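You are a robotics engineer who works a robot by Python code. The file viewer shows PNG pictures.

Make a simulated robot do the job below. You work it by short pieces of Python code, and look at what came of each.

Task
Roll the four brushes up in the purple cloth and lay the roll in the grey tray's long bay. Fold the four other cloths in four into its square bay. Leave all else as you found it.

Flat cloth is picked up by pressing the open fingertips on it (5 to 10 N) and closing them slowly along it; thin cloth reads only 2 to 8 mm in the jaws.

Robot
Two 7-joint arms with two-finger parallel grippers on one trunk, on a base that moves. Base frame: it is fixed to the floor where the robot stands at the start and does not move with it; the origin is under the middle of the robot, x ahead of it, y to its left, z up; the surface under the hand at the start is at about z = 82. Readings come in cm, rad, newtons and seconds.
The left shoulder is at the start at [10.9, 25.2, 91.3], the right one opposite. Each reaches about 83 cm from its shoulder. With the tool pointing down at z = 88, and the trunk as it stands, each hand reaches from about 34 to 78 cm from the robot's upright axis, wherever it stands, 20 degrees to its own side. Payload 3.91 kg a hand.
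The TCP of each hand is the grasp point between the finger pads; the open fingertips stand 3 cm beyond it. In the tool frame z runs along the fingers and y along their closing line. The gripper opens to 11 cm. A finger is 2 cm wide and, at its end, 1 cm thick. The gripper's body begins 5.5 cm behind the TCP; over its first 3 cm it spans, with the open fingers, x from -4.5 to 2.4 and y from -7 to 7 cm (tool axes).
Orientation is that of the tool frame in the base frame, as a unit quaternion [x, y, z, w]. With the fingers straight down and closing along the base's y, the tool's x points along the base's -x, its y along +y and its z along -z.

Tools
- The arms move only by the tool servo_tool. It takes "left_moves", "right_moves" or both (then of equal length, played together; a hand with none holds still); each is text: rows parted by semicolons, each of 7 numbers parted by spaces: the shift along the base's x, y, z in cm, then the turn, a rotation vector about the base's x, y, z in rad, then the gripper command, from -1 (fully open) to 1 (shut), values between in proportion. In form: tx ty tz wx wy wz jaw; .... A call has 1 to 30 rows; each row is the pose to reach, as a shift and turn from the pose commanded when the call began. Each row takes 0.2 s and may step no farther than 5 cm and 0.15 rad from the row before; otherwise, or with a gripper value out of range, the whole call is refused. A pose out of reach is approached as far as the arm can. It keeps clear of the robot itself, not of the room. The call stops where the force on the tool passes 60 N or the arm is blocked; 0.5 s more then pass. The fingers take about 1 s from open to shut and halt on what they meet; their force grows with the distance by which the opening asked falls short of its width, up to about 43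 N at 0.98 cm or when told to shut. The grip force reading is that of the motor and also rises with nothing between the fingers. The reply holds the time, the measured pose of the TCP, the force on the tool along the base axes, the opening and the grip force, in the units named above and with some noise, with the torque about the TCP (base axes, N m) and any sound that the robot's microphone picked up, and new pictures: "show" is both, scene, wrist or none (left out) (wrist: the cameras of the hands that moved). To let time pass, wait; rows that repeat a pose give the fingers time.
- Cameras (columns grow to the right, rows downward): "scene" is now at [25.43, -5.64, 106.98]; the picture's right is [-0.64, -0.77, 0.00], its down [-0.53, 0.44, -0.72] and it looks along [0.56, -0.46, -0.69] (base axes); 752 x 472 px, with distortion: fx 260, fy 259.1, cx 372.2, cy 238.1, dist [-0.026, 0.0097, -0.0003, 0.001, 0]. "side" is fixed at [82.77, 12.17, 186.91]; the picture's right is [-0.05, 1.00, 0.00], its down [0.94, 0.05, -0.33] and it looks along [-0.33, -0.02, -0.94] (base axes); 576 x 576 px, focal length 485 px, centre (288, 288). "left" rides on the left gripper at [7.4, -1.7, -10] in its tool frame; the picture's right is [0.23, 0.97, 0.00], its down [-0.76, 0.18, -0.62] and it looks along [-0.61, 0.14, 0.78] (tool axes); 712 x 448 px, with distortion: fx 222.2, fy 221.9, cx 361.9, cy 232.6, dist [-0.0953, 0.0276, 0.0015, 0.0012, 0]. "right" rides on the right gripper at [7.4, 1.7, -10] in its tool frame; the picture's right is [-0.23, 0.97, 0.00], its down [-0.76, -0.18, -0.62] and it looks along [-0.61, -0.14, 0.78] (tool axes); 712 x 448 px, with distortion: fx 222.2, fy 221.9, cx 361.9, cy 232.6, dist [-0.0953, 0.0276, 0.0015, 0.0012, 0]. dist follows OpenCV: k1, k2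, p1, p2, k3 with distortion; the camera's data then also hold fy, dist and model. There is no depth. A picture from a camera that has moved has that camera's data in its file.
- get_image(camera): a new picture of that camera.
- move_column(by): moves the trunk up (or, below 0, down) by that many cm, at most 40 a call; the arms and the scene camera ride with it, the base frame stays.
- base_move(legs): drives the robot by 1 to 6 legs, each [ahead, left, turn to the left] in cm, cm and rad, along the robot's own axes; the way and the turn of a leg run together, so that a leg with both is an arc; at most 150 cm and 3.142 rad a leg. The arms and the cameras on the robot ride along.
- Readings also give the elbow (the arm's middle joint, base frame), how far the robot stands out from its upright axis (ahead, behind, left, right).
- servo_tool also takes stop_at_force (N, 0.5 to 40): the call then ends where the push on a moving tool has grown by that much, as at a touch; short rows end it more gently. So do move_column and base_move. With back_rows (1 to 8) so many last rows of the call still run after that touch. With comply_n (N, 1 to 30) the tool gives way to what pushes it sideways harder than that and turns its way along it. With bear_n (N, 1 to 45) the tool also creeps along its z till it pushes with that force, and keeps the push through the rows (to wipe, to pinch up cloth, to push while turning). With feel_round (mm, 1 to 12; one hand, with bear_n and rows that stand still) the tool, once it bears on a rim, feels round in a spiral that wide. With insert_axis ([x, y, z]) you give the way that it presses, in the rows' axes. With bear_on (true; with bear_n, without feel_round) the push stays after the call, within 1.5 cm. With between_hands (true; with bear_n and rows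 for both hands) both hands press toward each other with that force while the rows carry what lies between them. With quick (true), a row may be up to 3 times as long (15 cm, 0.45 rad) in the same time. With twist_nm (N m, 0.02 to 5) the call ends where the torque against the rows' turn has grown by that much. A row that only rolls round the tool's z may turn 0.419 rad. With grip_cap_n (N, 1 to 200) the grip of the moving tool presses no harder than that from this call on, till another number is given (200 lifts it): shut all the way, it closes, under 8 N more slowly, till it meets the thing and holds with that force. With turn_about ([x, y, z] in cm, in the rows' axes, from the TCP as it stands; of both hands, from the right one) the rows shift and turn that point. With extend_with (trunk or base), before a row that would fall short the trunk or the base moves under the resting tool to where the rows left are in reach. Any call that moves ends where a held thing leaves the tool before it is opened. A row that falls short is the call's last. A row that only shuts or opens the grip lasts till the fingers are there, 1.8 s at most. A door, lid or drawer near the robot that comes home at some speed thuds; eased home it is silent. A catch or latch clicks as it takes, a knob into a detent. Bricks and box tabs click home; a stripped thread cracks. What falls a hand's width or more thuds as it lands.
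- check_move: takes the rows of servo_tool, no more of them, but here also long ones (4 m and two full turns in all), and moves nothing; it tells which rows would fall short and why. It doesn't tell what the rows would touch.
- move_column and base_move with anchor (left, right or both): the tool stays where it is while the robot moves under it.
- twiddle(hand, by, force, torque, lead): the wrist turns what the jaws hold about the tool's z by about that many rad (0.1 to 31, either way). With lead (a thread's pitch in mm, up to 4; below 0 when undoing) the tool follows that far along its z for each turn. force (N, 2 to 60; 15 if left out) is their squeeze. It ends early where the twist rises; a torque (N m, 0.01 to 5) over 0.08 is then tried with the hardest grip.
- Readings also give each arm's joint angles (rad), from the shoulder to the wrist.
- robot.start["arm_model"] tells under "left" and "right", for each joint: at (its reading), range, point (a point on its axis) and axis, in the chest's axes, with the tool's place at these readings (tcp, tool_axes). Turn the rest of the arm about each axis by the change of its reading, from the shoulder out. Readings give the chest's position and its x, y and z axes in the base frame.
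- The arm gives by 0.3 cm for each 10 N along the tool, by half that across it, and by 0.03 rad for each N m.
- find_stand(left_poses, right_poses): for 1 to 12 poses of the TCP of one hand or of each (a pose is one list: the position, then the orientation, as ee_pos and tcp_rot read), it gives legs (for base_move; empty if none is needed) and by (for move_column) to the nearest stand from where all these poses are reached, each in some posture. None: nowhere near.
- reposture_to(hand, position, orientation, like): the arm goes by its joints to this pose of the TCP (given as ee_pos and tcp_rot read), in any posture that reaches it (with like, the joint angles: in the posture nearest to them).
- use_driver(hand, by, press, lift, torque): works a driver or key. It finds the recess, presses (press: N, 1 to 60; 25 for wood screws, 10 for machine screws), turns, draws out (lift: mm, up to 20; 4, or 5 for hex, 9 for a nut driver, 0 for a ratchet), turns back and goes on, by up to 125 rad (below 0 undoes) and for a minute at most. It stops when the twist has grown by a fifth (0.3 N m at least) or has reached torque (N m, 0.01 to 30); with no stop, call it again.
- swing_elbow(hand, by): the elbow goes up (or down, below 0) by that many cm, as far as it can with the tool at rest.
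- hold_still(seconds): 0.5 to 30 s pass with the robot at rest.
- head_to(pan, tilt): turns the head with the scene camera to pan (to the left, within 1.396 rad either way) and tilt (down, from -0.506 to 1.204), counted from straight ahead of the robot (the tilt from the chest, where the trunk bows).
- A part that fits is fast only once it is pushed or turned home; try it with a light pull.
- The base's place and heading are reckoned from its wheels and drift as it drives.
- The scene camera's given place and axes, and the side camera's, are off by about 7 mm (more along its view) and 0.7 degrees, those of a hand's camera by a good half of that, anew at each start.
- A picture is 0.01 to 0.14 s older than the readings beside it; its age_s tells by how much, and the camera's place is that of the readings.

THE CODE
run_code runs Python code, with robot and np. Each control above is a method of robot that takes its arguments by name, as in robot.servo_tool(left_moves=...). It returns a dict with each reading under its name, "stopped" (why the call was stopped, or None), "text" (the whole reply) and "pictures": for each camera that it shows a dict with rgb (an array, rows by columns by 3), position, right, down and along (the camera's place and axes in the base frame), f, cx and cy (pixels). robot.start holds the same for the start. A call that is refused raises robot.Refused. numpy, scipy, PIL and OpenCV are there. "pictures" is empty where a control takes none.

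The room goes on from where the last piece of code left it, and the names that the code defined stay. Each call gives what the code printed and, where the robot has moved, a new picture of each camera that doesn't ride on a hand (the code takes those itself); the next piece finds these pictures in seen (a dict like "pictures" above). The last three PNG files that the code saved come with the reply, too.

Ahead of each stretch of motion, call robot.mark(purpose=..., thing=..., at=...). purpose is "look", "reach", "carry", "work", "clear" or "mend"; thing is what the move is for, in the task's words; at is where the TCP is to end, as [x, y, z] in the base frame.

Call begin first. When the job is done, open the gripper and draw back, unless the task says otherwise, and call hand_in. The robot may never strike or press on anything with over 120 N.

Request:
begin()

```text
The code runs in /workdir/runs/start0.
time: 0.0
left_ee_pos: [41.86, 12.56, 97.54]
left_tcp_rot: [-0.004, 1.0, -0.001, 0.0]
left_wrist_force: [0.0, 0.0, 0.0]
left_torque: [0.0, 0.0, 0.0]
left_grip_width: 10.98
left_grasp_force: 0.0
left_joint angles: [2.765, 0.581, -1.332, 1.909, 2.15, -1.876, 1.478]
left_elbow: [36.51, 41.01, 105.69]
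right_ee_pos: [38.33, -20.38, 103.89]
right_tcp_rot: [0.001, 1.0, -0.003, -0.004]
right_wrist_force: [0.0, 0.0, 0.0]
right_torque: [0.0, 0.0, 0.0]
right_grip_width: 10.98
right_grasp_force: 0.0
right_joint angles: [2.95, 0.768, -1.34, 1.895, -0.815, 2.016, -1.773]
right_elbow: [30.8, -46.19, 108.0]
trunk travel left (down, up): [-17.4, 34.0]
robot x, y, heading: [-0.06, 0.15, -0.003]
stands out: [46.0, 32.0, 48.0, 53.0]
chest position: [9.34, 0.0, 92.59]
chest axes: [[0.7605, 0.0, -0.6493], [0.0, 1.0, 0.0], [0.6493, 0.0, 0.7605]]
head pan, tilt: [-0.693, 0.761]
at 0 s; pictures: scene, side
```

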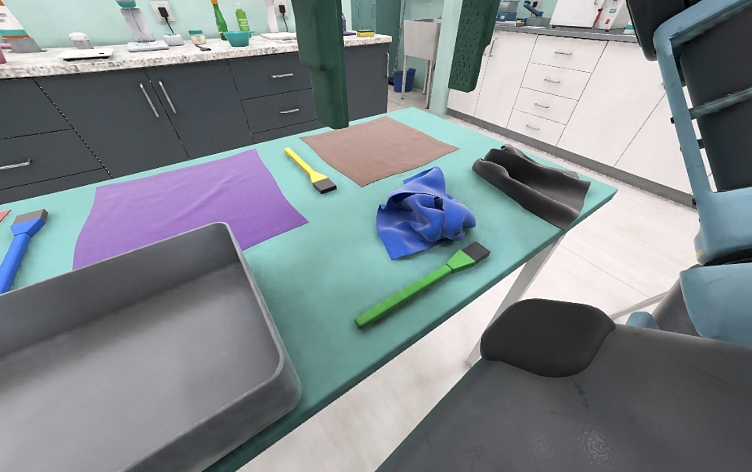

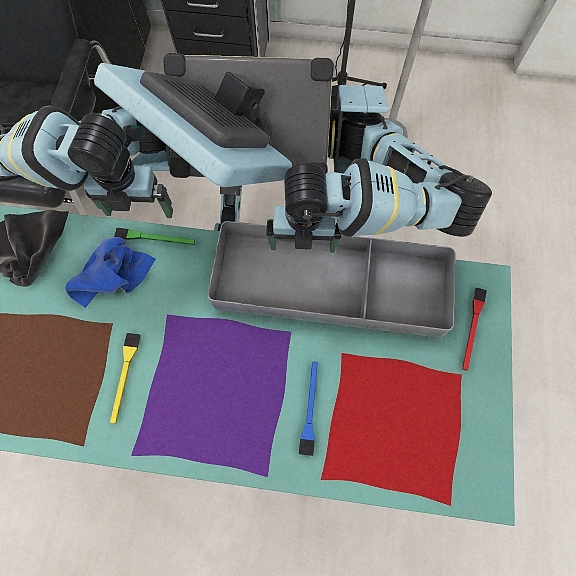

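```python
import numpy as np, cv2, json
from PIL import Image
s=robot.start
print(s.keys())
for k,v in s['pictures'].items():
    print(k,{a:(b if a!='rgb' else b.shape) for a,b in v.items()})
print(s['arm_model'])
print([m for m in dir(robot) if not m.startswith('_')])
im=s['pictures']['side']['rgb']
Image.fromarray(im).resize((1728,1728),Image.LANCZOS).save('side.png')
l=robot.get_image(camera='left'); r=robot.get_image(camera='right')
print(l.keys())
Image.fromarray(l['pictures']['left']['rgb']).resize((1424,896),Image.LANCZOS).save('l.png')
Image.fromarray(r['pictures']['right']['rgb']).resize((1424,896),Image.LANCZOS).save('r.png')
```

```text
dict_keys(['stopped', 'text', 'time', 'left_ee_pos', 'left_tcp_rot', 'left_wrist_force', 'left_torque', 'left_grip_width', 'left_grasp_force', 'left_joint angles', 'left_elbow', 'right_ee_pos', 'right_tcp_rot', 'right_wrist_force', 'right_torque', 'right_grip_width', 'right_grasp_force', 'right_joint angles', 'right_elbow', 'trunk travel left (down, up)', 'robot x, y, heading', 'stands out', 'chest position', 'chest axes', 'head pan, tilt', 'pictures', 'arm_model'])
scene {'position': array([ 25.43,  -5.64, 106.98]), 'right': array([-0.6391, -0.7691,  0.    ]), 'down': array([-0.5306,  0.4409, -0.7239]), 'along': array([ 0.5568, -0.4626, -0.6899]), 'f': 260.0, 'cx': 372.2, 'cy': 238.1, 'fy': 259.1, 'dist': array([-0.026 ,  0.0097, -0.0003,  0.001 ,  0.    ]), 'model': 'radial', 'age_s': 0.024, 'rgb': (472, 752, 3)}
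right {'position': array([ 30.94, -18.62, 113.96]), 'right': array([ 0.2299,  0.9732, -0.0052]), 'down': array([ 0.7658, -0.1776,  0.618 ]), 'along': array([ 0.6005, -0.1461, -0.7861]), 'f': 222.2, 'cx': 361.9, 'cy': 232.6, 'fy': 221.9, 'dist': array([-0.0953,  0.0276,  0.0015,  0.0012,  0.    ]), 'model': 'radial', 'age_s': 0.049, 'rgb': (448, 712, 3)}
left {'position': array([ 34.48,  10.84, 107.56]), 'right': array([-0.2332,  0.9724, -0.0017]), 'down': array([0.7601, 0.1834, 0.6233]), 'along': array([ 0.6065,  0.1441, -0.7819]), 'f': 222.2, 'cx': 361.9, 'cy': 232.6, 'fy': 221.9, 'dist': array([-0.0953,  0.0276,  0.0015,  0.0012,  0.    ]), 'model': 'radial', 'age_s': 0.032, 'rgb': (448, 712, 3)}
side {'position': array([ 82.77,  12.17, 186.91]), 'right': array([-0.0518,  0.9987,  0.    ]), 'down': array([ 0.9416,  0.0488, -0.3333]), 'along': array([-0.3328, -0.0173, -0.9428]), 'f': 484.6, 'cx': 288.0, 'cy': 288.0, 'age_s': 0.036, 'rgb': (576, 576, 3)}
{'left': {'at': [2.7639, 0.58032, -1.33081, 1.90974, 2.1499, -1.87623, 1.47917], 'range': [[-1.15192, 2.96706], [-0.40143, 2.56563], [-2.56563, 2.56563], [0.03491, 2.51327], [-2.86234, 2.86234], [-2.00713, 2.00713], [-3.00197, 3.00197]], 'point': [[2.0, 18.2, 0.0], [2.0, 25.2, 0.0], [5.08, 30.67, 7.76], [12.19, 41.01, 27.62], [11.81, 32.43, 33.26], [9.18, 12.62, 39.34], [12.75, 12.6, 35.16]], 'axis': [[0.0, -1.0, 0.0], [-0.9295, 0.0, 0.3688], [-0.3084, -0.5483, -0.7773], [0.9509, -0.1987, -0.2372], [0.1256, 0.9484, -0.291], [-0.7571, -0.098, -0.6459], [-0.6492, 0.0023, 0.7606]], 'slides': [False, False, False, False, False, False, False], 'tcp': [21.52, 12.57, 24.89], 'tool_axes': [[-0.7606, -0.0064, -0.6492], [-0.0034, 1.0, -0.0059], [0.6492, -0.0023, -0.7606]]}, 'right': {'at': [2.94873, 0.76725, -1.34006, 1.89595, -0.81472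, 2.01568, -1.77238], 'range': [[-1.15192, 2.96706], [-0.40143, 2.56563], [-2.56563, 2.56563], [0.03491, 2.51327], [-2.86234, 2.86234], [-2.00713, 2.00713], [-3.00197, 3.00197]], 'point': [[2.0, -18.2, 0.0], [2.0, -25.2, 0.0], [3.38, -32.13, 7.05], [6.3, -46.2, 25.63], [5.29, -38.79, 32.69], [2.49, -20.29, 41.97], [6.02, -20.31, 37.76]], 'axis': [[0.0, -1.0, 0.0], [0.9815, 0.0, -0.1916], [0.1379, -0.6942, 0.7065], [-0.9859, -0.1646, 0.0307], [-0.1341, 0.8858, 0.4444], [-0.7494, 0.2028, -0.6303], [0.643, -0.0044, -0.7659]], 'slides': [False, False, False, False, False, False, False], 'tcp': [14.7, -20.37, 27.42], 'tool_axes': [[-0.7659, 0.0025, -0.643], [0.0048, 1.0, -0.0017], [0.643, -0.0044, -0.7659]]}}
['Refused', 'start']
dict_keys(['stopped', 'text', 'taken', 'pictures'])
at 0 s; pictures: side.png, l.png, r.png
```

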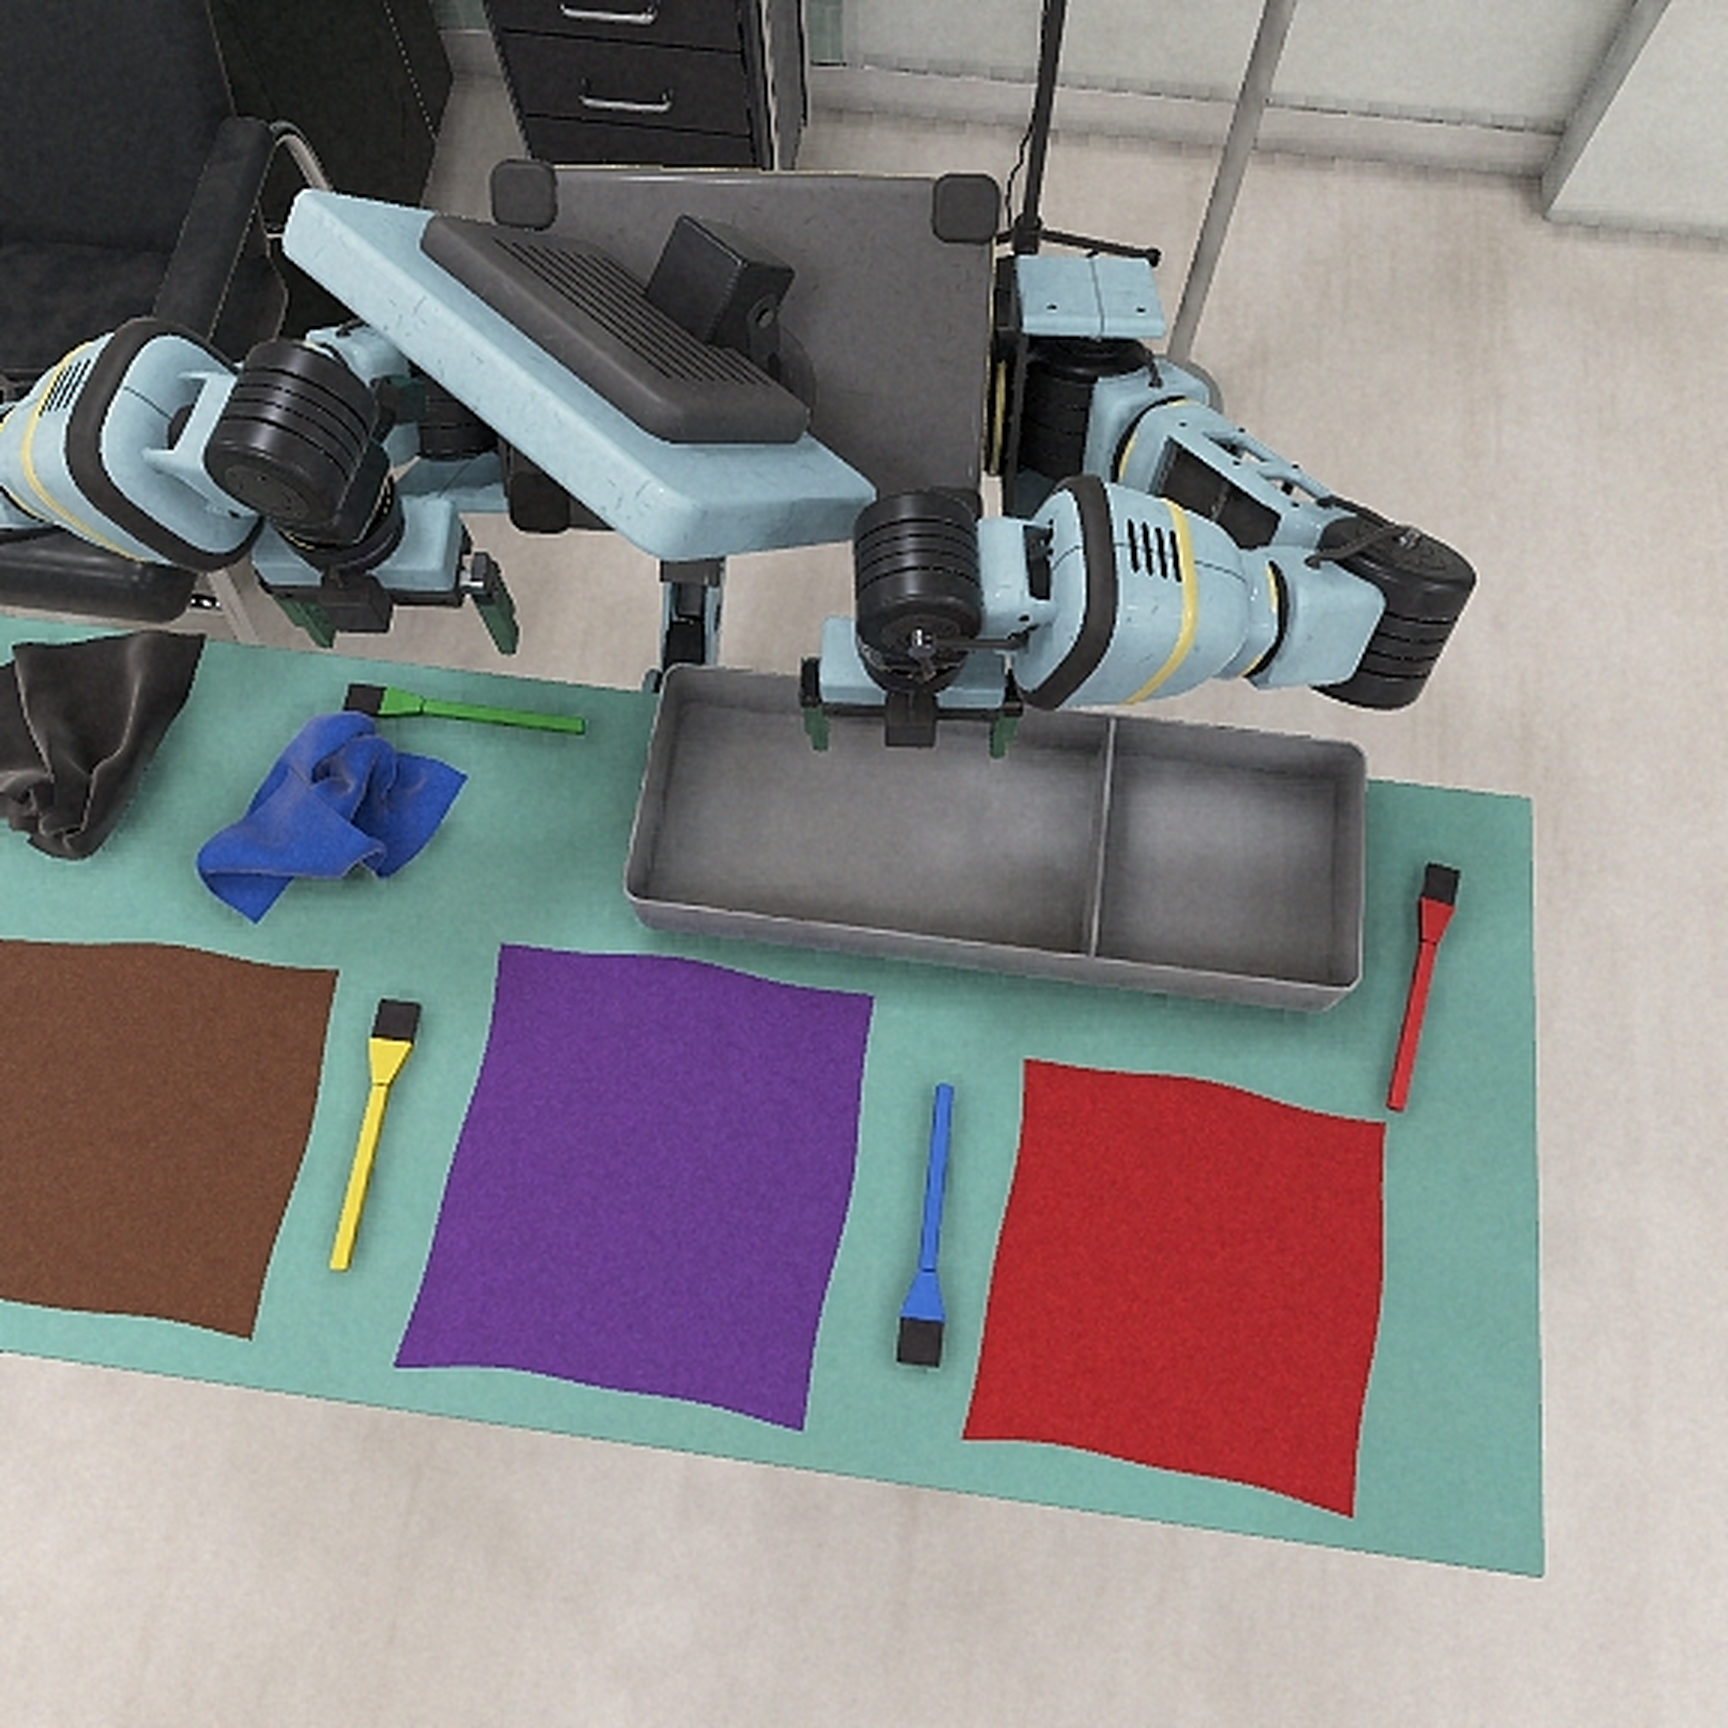

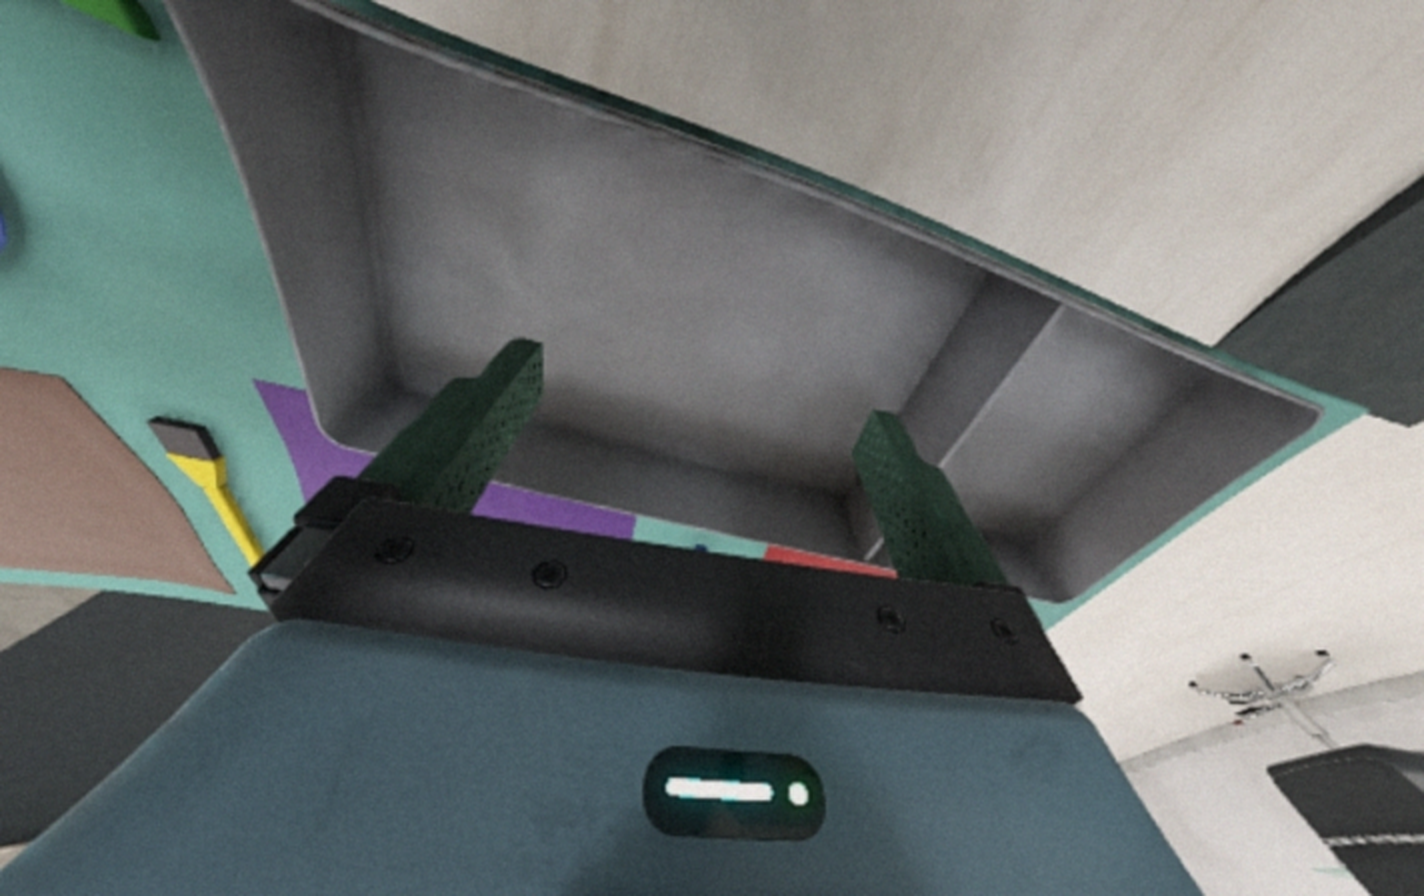

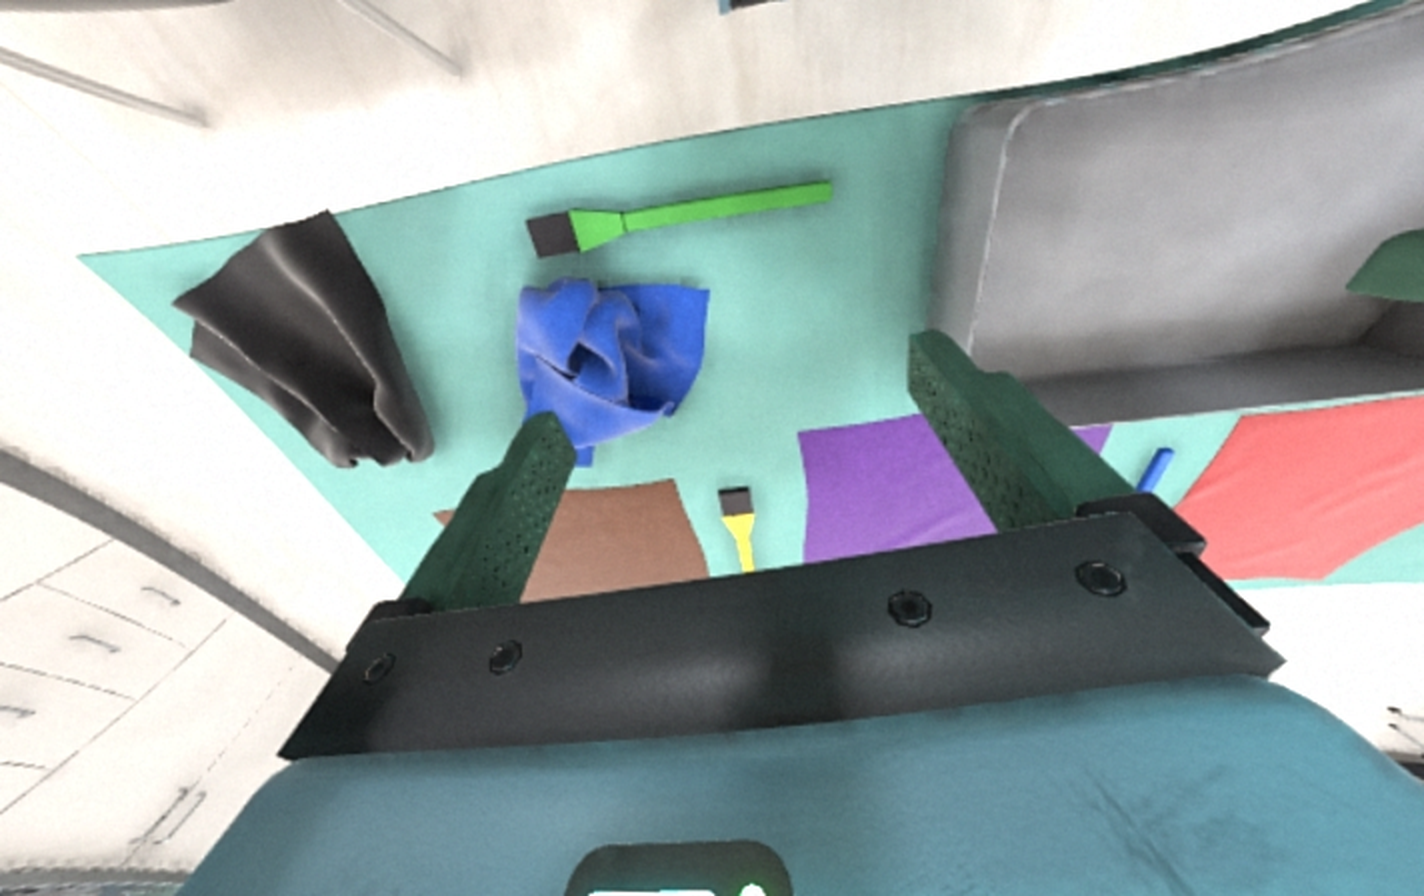

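```python
from scipy.spatial.transform import Rotation as Rot
def Kd(c):
    K=np.array([[c['f'],0,c['cx']],[0,c.get('fy',c['f']),c['cy']],[0,0,1.]])
    d=np.array(c.get('dist',np.zeros(5)),float)
    return K,d
def Rc(c): return np.array([c['right'],c['down'],c['along']],float)
def ray(c,u,v):
    K,d=Kd(c)
    p=cv2.undistortPointsIter(np.array([[[u,v]]],float),K,d,None,None,(cv2.TERM_CRITERIA_COUNT|cv2.TERM_CRITERIA_EPS,100,1e-9))[0,0]
    w=Rc(c).T@np.array([p[0],p[1],1.]); return np.array(c['position'],float),w/np.linalg.norm(w)
def px2w(c,u,v,z):
    o,w=ray(c,u,v); return o+w*(z-o[2])/w[2]
def w2px(c,P):
    P=np.atleast_2d(np.array(P,float)); q=(P-np.array(c['position']))@Rc(c).T
    K,d=Kd(c); zz=np.where(q[:,2]>1e-3,q[:,2],np.nan)
    x=q[:,0]/zz;y=q[:,1]/zz;r2=x*x+y*y
    f=1+d[0]*r2+d[1]*r2**2+d[4]*r2**3
    xd=x*f+2*d[2]*x*y+d[3]*(r2+2*x*x); yd=y*f+d[2]*(r2+2*y*y)+2*d[3]*x*y
    return np.stack([K[0,0]*xd+K[0,2],K[1,1]*yd+K[1,2]],1)
def tri(obs):
    A=np.zeros((3,3));b=np.zeros(3);rs=[]
    for c,u,v in obs:
        o,w=ray(c,u,v);M=np.eye(3)-np.outer(w,w);A+=M;b+=M@o;rs.append((o,M))
    p=np.linalg.solve(A,b); return p,[round(float(np.linalg.norm(M@(p-o))),2) for o,M in rs]
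def ortho(c,z,xr=(25,95),yr=(-75,65),s=10,grid=10,name=None):
    # picture: up = +x, left = +y (as the robot sees it)
    xs=np.arange(xr[1],xr[0],-1/s); ys=np.arange(yr[1],yr[0],-1/s)
    X,Y=np.meshgrid(xs,ys,indexing='ij')
    uv=w2px(c,np.stack([X.ravel(),Y.ravel(),np.full(X.size,z)],1)); uv=np.nan_to_num(uv,nan=-10)
    uv=np.clip(uv,-100,5000)
    im=cv2.remap(np.ascontiguousarray(c['rgb']),uv[:,0].reshape(X.shape).astype('float32'),uv[:,1].reshape(X.shape).astype('float32'),cv2.INTER_CUBIC)
    if grid:
        ov=im.copy()
        for x in np.arange(np.ceil(xr[0]/grid)*grid,xr[1],grid):
            r=int(round((xr[1]-x)*s)); cv2.line(ov,(0,r),(im.shape[1],r),(255,255,255),1)
        for y in np.arange(np.ceil(yr[0]/grid)*grid,yr[1],grid):
            cc=int(round((yr[1]-y)*s)); cv2.line(ov,(cc,0),(cc,im.shape[0]),(255,255,255),1)
        im=cv2.addWeighted(im,0.65,ov,0.35,0)
        for x in np.arange(np.ceil(xr[0]/grid)*grid,xr[1],grid):
            r=int(round((xr[1]-x)*s)); cv2.putText(im,'%g'%x,(2,r-2),0,0.5,(255,255,0),1,cv2.LINE_AA)
        for y in np.arange(np.ceil(yr[0]/grid)*grid,yr[1],grid):
            cc=int(round((yr[1]-y)*s)); cv2.putText(im,'%g'%y,(cc+2,14),0,0.5,(255,255,0),1,cv2.LINE_AA)
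    if name: Image.fromarray(im).save(name)
    return im
P0=s['pictures']
sd,sc,rr,ll=P0['side'],P0['scene'],P0['right'],P0['left']
def S(u,v): return (sd,(u+.5)/3-.5,(v+.5)/3-.5)
def R2(u,v): return (rr,(u+.5)/2-.5,(v+.5)/2-.5)
def L2(u,v): return (ll,(u+.5)/2-.5,(v+.5)/2-.5)
print('purple near right',tri([S(501,944),(sc,309,222),R2(798,433),L2(253,379)]))
print('purple far right',tri([S(395,1366),(sc,255,149)]))
print('brown near left',tri([S(338,970),(sc,361,187),R2(675,479),L2(62,376)]))
print('brown far left',tri([S(252,1339),(sc,299,138),L2(235,593)]))
print('green tip',tri([S(584,726),(sc,357,323),R2(831,189)]))
print('blue corner',tri([S(467,776),(sc,392,261),R2(709,290)]))
print('table right near',tri([(sc,618,188),R2(78,257)]))
print('table left near',tri([S(1531,799),L2(1369,411)]))
print('tray rim far right',tri([S(630,893),(sc,226,224),L2(333,440)]))
print('tray rim near right',tri([S(668,667),(sc,280,372),R2(1030,106)]))
ortho(sd,82,name='o1.png');ortho(sc,82,yr=(-85,30),name='o2.png');_=ortho(rr,82,yr=(-85,30),name='o3.png')
```

```text
purple near right (array([ 53.59770555, -17.08304148,  82.37215788]), [0.45, 0.19, 0.64, 0.42])
purple far right (array([ 83.56105247, -20.2453788 ,  82.14912844]), [0.37, 0.37])
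brown near left (array([ 56.21416846, -28.86798998,  82.33610975]), [0.38, 0.18, 0.73, 0.48])
brown far left (array([ 82.24258675, -30.28411627,  82.44958535]), [0.47, 0.35, 0.19])
green tip (array([ 35.64402045, -12.68193876,  83.02054597]), [0.32, 0.58, 0.68])
blue corner (array([ 40.05349553, -21.49886627,  82.25756641]), [0.33, 0.46, 0.61])
table right near (array([ 27.20883726, -63.38407394,  82.59298619]), [0.45, 0.45])
table left near (array([38.14580831, 61.61838111, 81.05017583]), [0.93, 0.93])
tray rim far right (array([51.40318996, -6.52583141, 89.35176821]), [0.44, 0.51, 0.28])
tray rim near right (array([33.27420756, -5.06838778, 89.58352609]), [0.23, 0.42, 0.58])
at 0 s; pictures: o1.png, o2.png, o3.png
```

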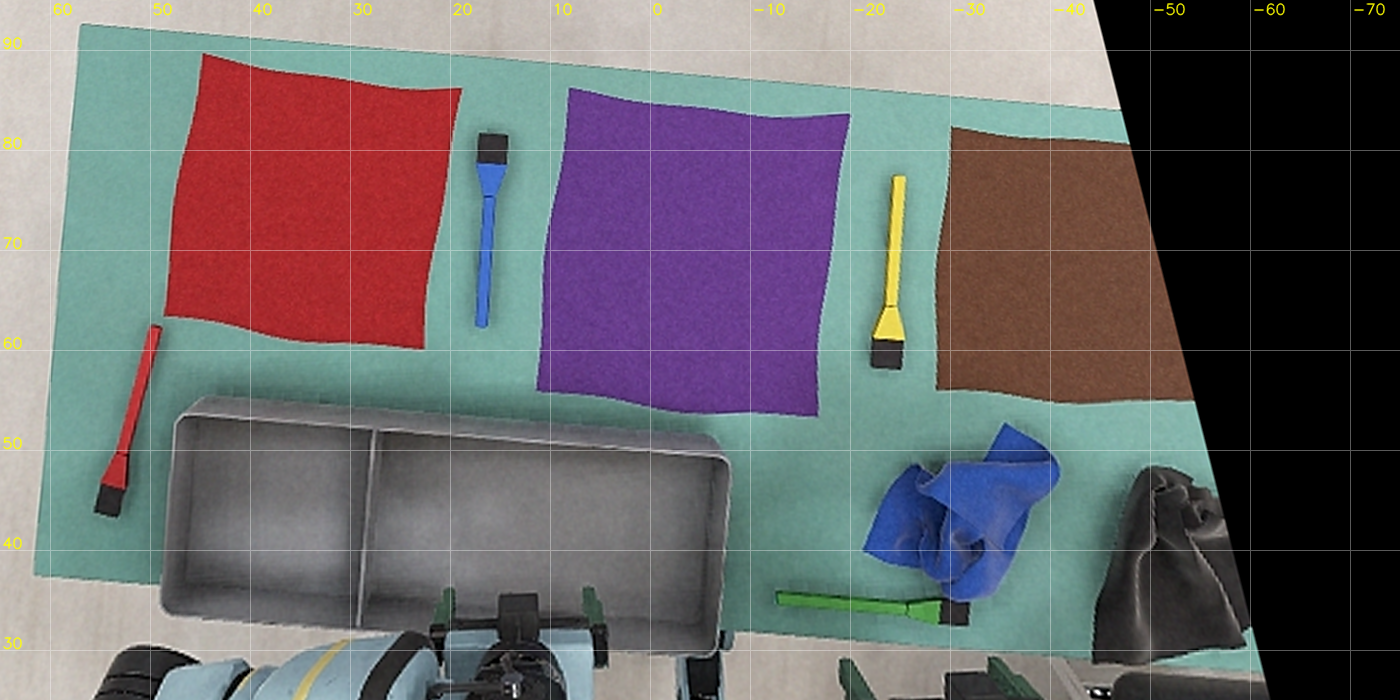

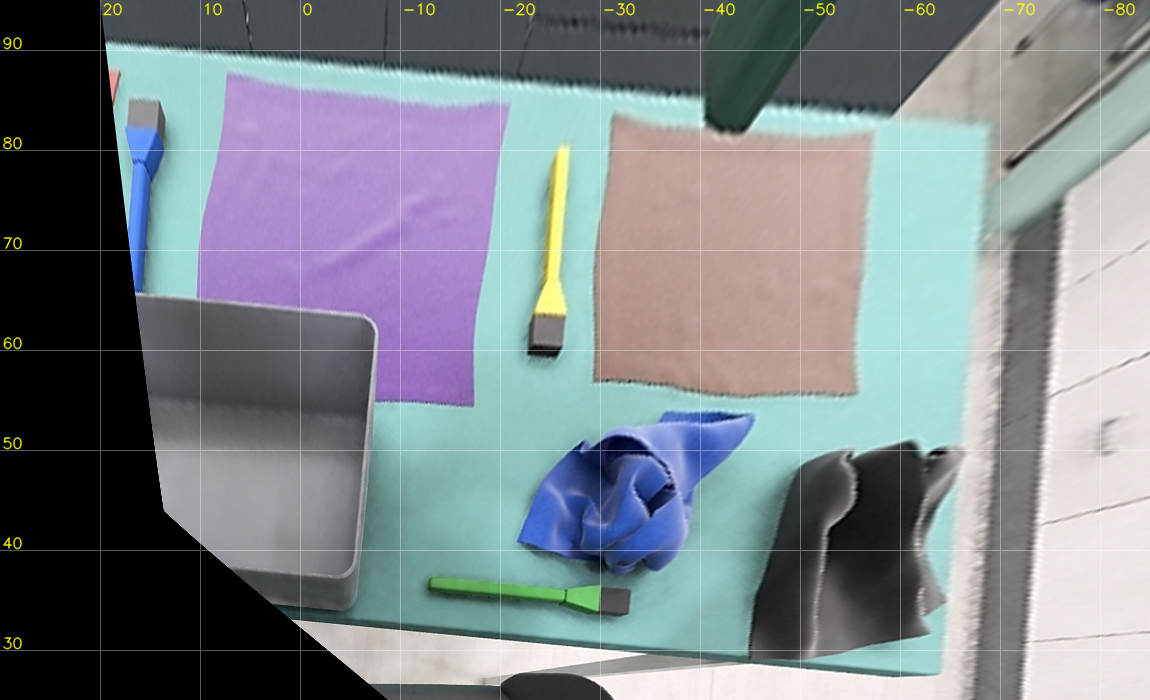

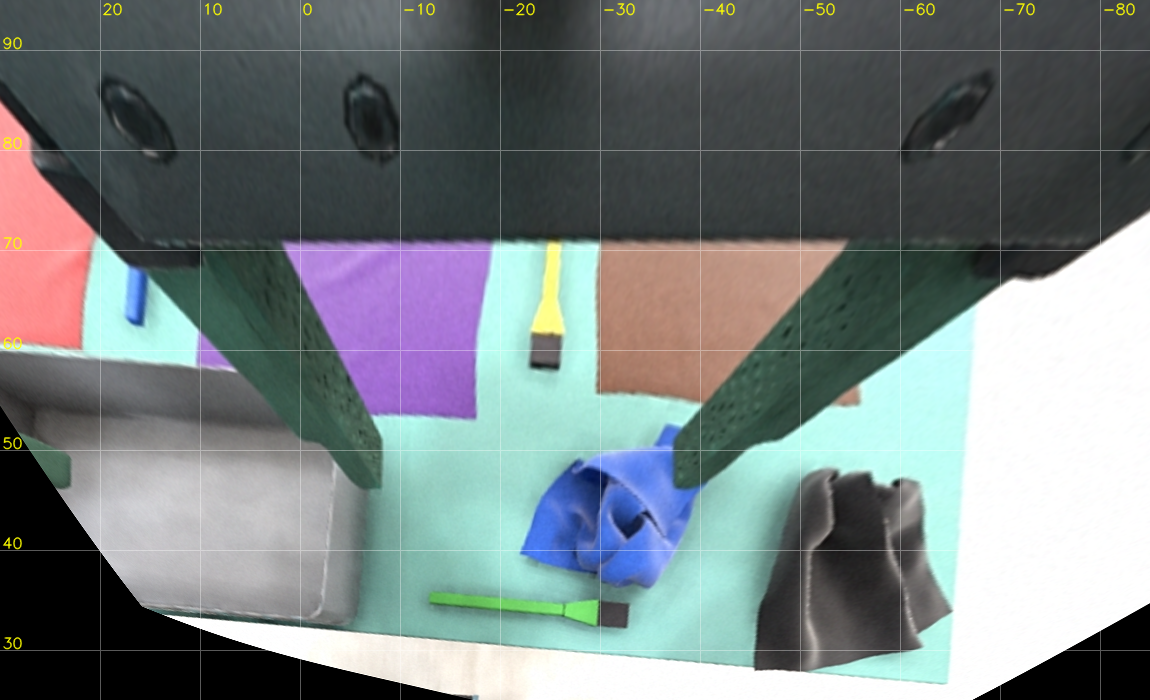

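```python
import time
np.set_printoptions(precision=2,suppress=True,linewidth=150)
print('leg foot A',px2w(*R2(205,125),0),'leg foot B',px2w(*R2(460,72),0))
print('scene table leg foot',px2w(sc,470,365,0))
for z in (20,25,30,35): print(z,'bumper scene',px2w(sc,548,335,z),'side rear R',px2w(*S(525,190),z),'rear L',px2w(*S(965,205),z),'front R',px2w(*S(540,500),z))
for z in (45,65): print(z,'chair arm',px2w(*S(265,125),z),px2w(*S(280,290),z),px2w(*S(190,575),z),px2w(*S(190,615),z))
print('chair leg',px2w(*S(330,185),0),px2w(*S(330,185),30),px2w(*S(240,620),0))
print('tripod',px2w(*S(1025,240),5),px2w(*S(1155,258),0),'lamp base',px2w(*S(1185,385),0),px2w(*S(1222,400),0))
print('drawers',px2w(*S(800,170),0),'wall',px2w(*S(1000,150),0),px2w(*S(1545,220),0))
for z in (30,45,60,70): print('knee',z,px2w(*S(690,560),z),px2w(*S(690,690),z),px2w(*R2(750,8),z))
down=[0,1,0,0]
def qd(yaw,lean=0,leandir=0):
    R=Rot.from_rotvec([0,0,yaw])*Rot.from_quat(down)
    return (Rot.from_rotvec(np.array([np.sin(leandir),-np.cos(leandir),0])*lean)*R)
for ln in (0,0.3,0.5):
    r=robot.find_stand(left_poses=[[84,6,85.2]+list(qd(np.pi/2,ln).as_quat())],right_poses=[[82,-18,85.2]+list(qd(-np.pi/2,ln).as_quat())])
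    print(ln,r['text'])
Image.fromarray(sc['rgb']).resize((1504,944),Image.LANCZOS).save('sc.png')
Image.fromarray(np.clip((sd['rgb'][:260,:300]/255.)**0.55*255,0,255).astype('uint8')).resize((1200,1040),Image.LANCZOS).save('sd2.png')
```

```text
leg foot A [   1.73 -127.1     0.  ] leg foot B [  6.89 -68.66   0.  ]
scene table leg foot [ 30.8  -60.41   0.  ]
20 bumper scene [ 18.16 -79.75  20.  ] side rear R [-77.75 -45.76  20.  ] rear L [-78.31  18.34  20.  ] front R [-25.57 -36.95  20.  ]
25 bumper scene [ 18.58 -75.49  25.  ] side rear R [-72.94 -44.03  25.  ] rear L [-73.48  18.15  25.  ] front R [-22.32 -35.48  25.  ]
30 bumper scene [ 19.   -71.23  30.  ] side rear R [-68.13 -42.29  30.  ] rear L [-68.66  17.97  30.  ] front R [-19.07 -34.    30.  ]
35 bumper scene [ 19.41 -66.97  35.  ] side rear R [-63.32 -40.56  35.  ] rear L [-63.83  17.78  35.  ] front R [-15.83 -32.53  35.  ]
45 chair arm [-62.36 -71.22  45.  ] [-36.99 -64.56  45.  ] [  2.35 -67.3   45.  ] [  7.34 -66.26  45.  ]
65 chair arm [-41.91 -59.47  65.  ] [-20.11 -53.74  65.  ] [ 13.69 -56.1   65.  ] [ 17.97 -55.21  65.  ]
chair leg [-96.36 -84.66   0.  ] [-67.61 -69.12  30.  ] [-16.14 -83.72   0.  ]
tripod [-86.35  28.47   5.  ] [-88.47  49.74   0.  ] lamp base [-64.26  54.01   0.  ] [-61.78  59.63   0.  ]
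drawers [-103.46   -8.18    0.  ] wall [-109.38   24.51    0.  ] [-99.4  112.85   0.  ]
knee 30 [-11.44 -14.39  30.  ] [  6.3  -12.76  30.  ] [ 17.04 -12.22  30.  ]
knee 45 [ -2.44 -11.85  45.  ] [ 13.61 -10.37  45.  ] [ 19.52 -13.36  45.  ]
knee 60 [ 6.57 -9.31 60.  ] [20.92 -7.99 60.  ] [ 22.01 -14.51  60.  ]
knee 70 [12.57 -7.62 70.  ] [25.8 -6.4 70. ] [ 23.66 -15.27  70.  ]
0 legs: [[105.0, 0.0, 0.0]]
by: -10.0
0.3 legs: [[22.5, -7.5, 0.0]]
by: 20.0
0.5 legs: [[22.5, 0.0, 0.0]]
by: 20.0
at 0 s; pictures: scene, side, sc.png, sd2.png
```

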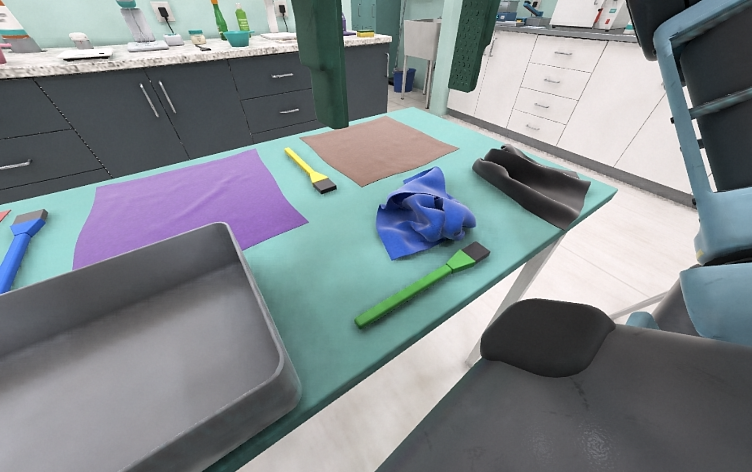

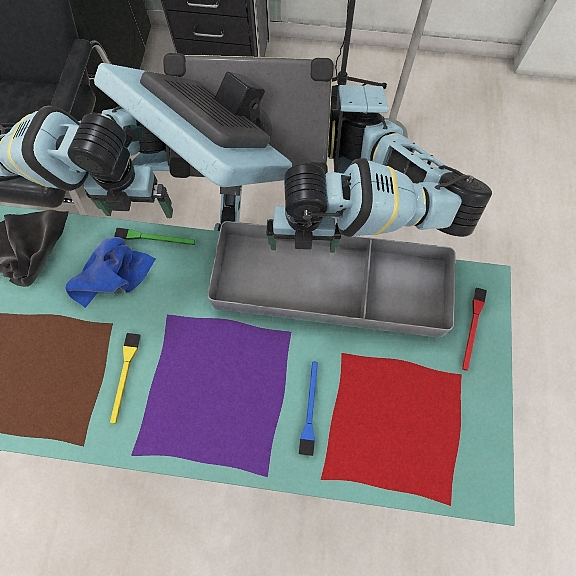

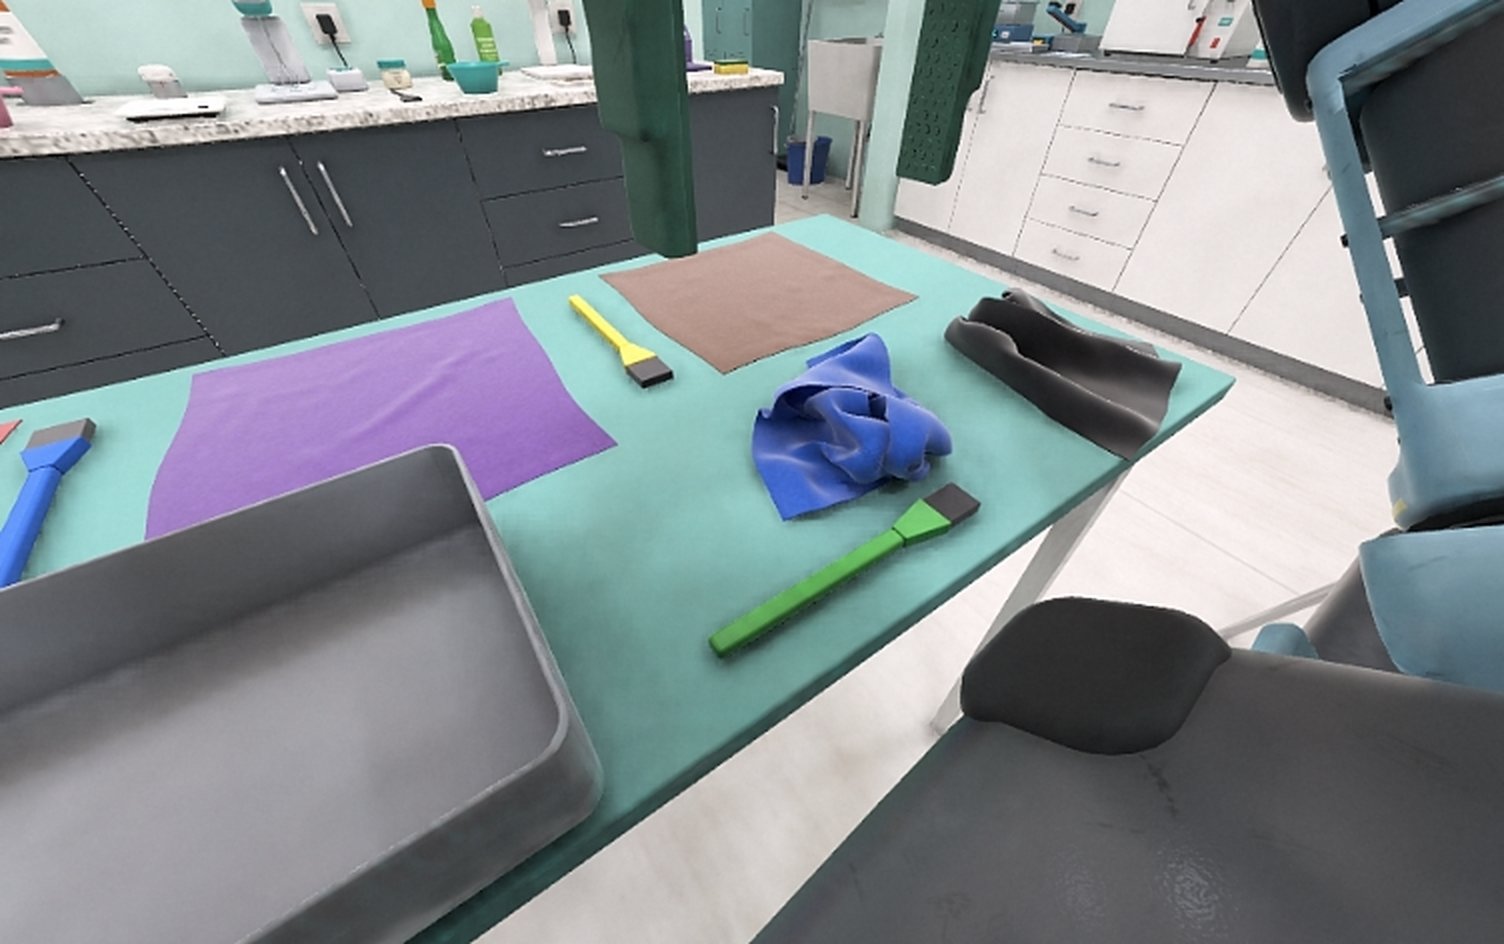

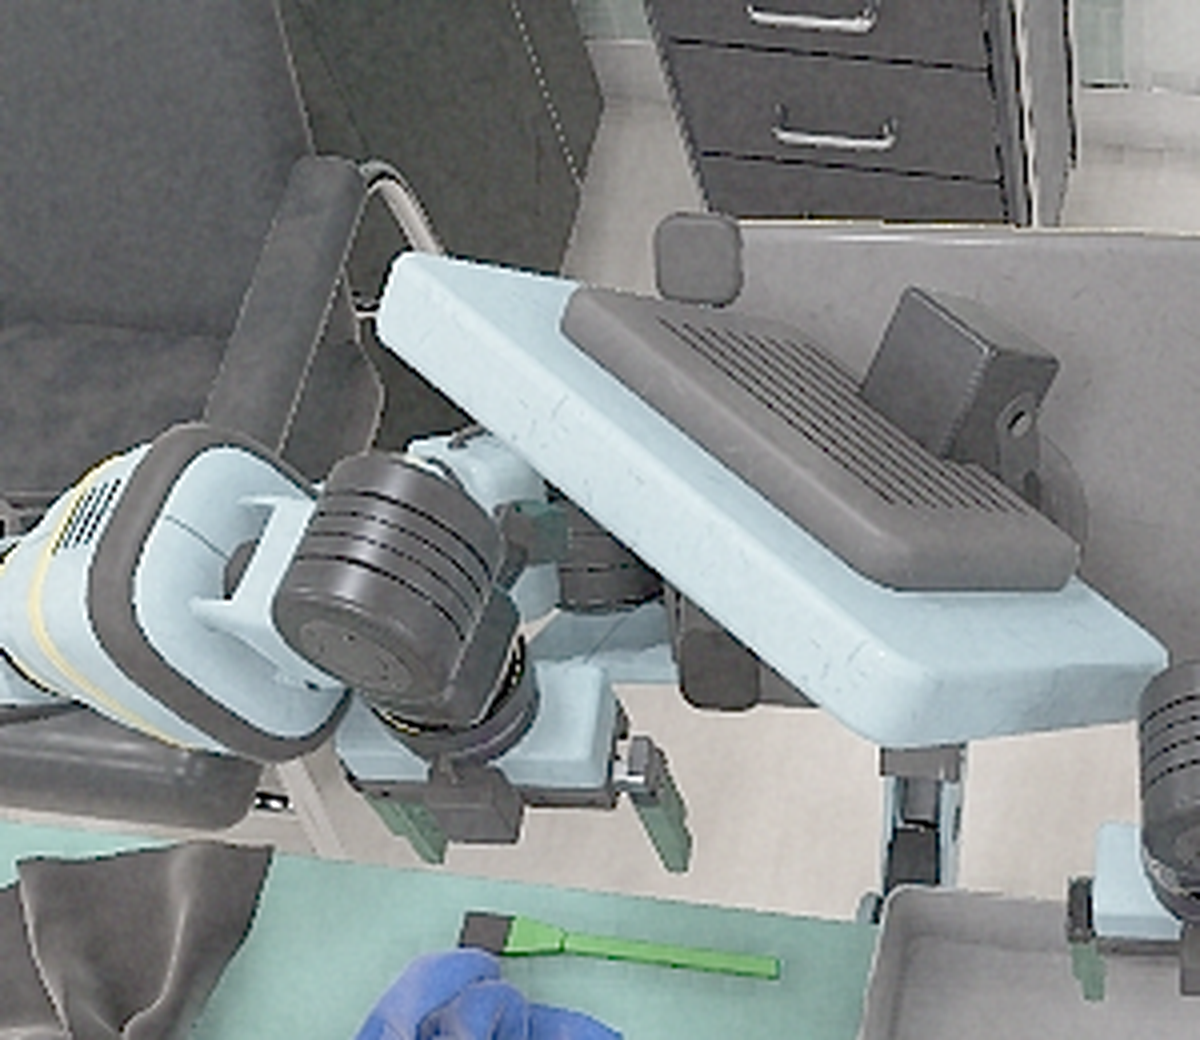

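```python
print('chest front R bumper',tri([(sc,548,335),S(540,500)]))
AM=s['arm_model']
def fk(h,q,chest_p,chest_R,full=False):
    m=AM[h]; R=np.eye(3); t=np.zeros(3); pts=[];axs=[]
    for i in range(7):
        a=np.array(m['axis'][i]);a=a/np.linalg.norm(a);p=np.array(m['point'][i])
        pts.append(chest_p+chest_R@(R@p+t));axs.append(chest_R@R@a)
        Ri=Rot.from_rotvec(a*(q[i]-m['at'][i])).as_matrix()
        t=R@(p-Ri@p)+t; R=R@Ri
    tcp=chest_p+chest_R@(R@np.array(m['tcp'])+t); Rt=chest_R@R@np.array(m['tool_axes']).T
    if full: return tcp,Rt,np.array(pts),np.array(axs)
    return tcp,Rt
cp=np.array(s['chest position']);cR=np.array(s['chest axes']).T
for h in('left','right'):
    o=fk(h,s[h+'_joint angles'],cp,cR,True);print(o[0],Rot.from_matrix(o[1]).as_quat());print(o[2])
def rowsto(h,p,R,st=None,jaw=-1):
    st=st or s
    p0=np.array(st[h+'_ee_pos']);R0=Rot.from_quat(st[h+'_tcp_rot'])
    w=(R*R0.inv()).as_rotvec()
    return ' '.join('%.3f'%v for v in list(np.array(p)-p0)+list(w)+[jaw])
for x in (70,74,78,82):
  for ln in (0,0.4):
    r=robot.check_move(left_moves=rowsto('left',[x,6,85.2],qd(0,ln)))
    print(x,ln,r['text'])
print(r.keys())
```

```text
chest front R bumper (array([ 24.54, -14.2 ,  97.06]), [0.1, 0.1])
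[41.89 12.59 97.56] [-0.  1. -0.  0.]
[[ 10.86  18.2   91.29]
 [ 10.86  25.2   91.29]
 [ 18.23  30.68  95.2 ]
 [ 36.52  41.03 105.7 ]
 [ 39.91  32.45 110.24]
 [ 41.89  12.65 116.57]
 [ 41.89  12.63 111.07]]
[ 38.33 -20.4  103.95] [ 0.  1. -0. -0.]
[[ 10.86 -18.2   91.29]
 [ 10.86 -25.2   91.29]
 [ 16.48 -32.14  95.76]
 [ 30.74 -46.22 108.01]
 [ 34.56 -38.82 114.04]
 [ 38.46 -20.34 122.95]
 [ 38.42 -20.35 117.45]]
70 0 every row is in reach
70 0.4 every row is in reach
74 0 left hand would fall short: row 1 (row 1: the arm is stretched; short by 3.6 cm and 0.0 rad; no clear posture reaches the last pose from here; it does with the base 10.0 cm ahead and 0.0 to the left; it does with the tool turned by [0.0, -0.524, 0.0] rad about the base axes; with extend_with the robot looks for a place from which the rows are in reach)
74 0.4 every row is in reach
78 0 left hand would fall short: row 1 (row 1: the arm is stretched; short by 7.9 cm and 0.0 rad; no clear posture reaches the last pose from here; it does with the base 20.0 cm ahead and 0.0 to the left; with extend_with the robot looks for a place from which the rows are in reach)
78 0.4 every row is in reach
82 0 left hand would fall short: row 1 (row 1: the arm is stretched; short by 12.3 cm and 0.0 rad; no clear posture reaches the last pose from here; it does with the base 20.0 cm ahead and 0.0 to the left; with extend_with the robot looks for a place from which the rows are in reach)
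82 0.4 left hand would fall short: row 1 (row 1: the arm is stretched; short by 4.8 cm and 0.052 rad; no clear posture reaches the last pose from here; it does with the base 10.0 cm ahead and 0.0 to the left; it does with the tool turned by [0.0, -0.524, 0.0] rad about the base axes; with extend_with the robot looks for a place from which the rows are in reach)
dict_keys(['stopped', 'text', 'left hand would fall short', 'pictures'])
at 0 s; pictures: scene, side
```

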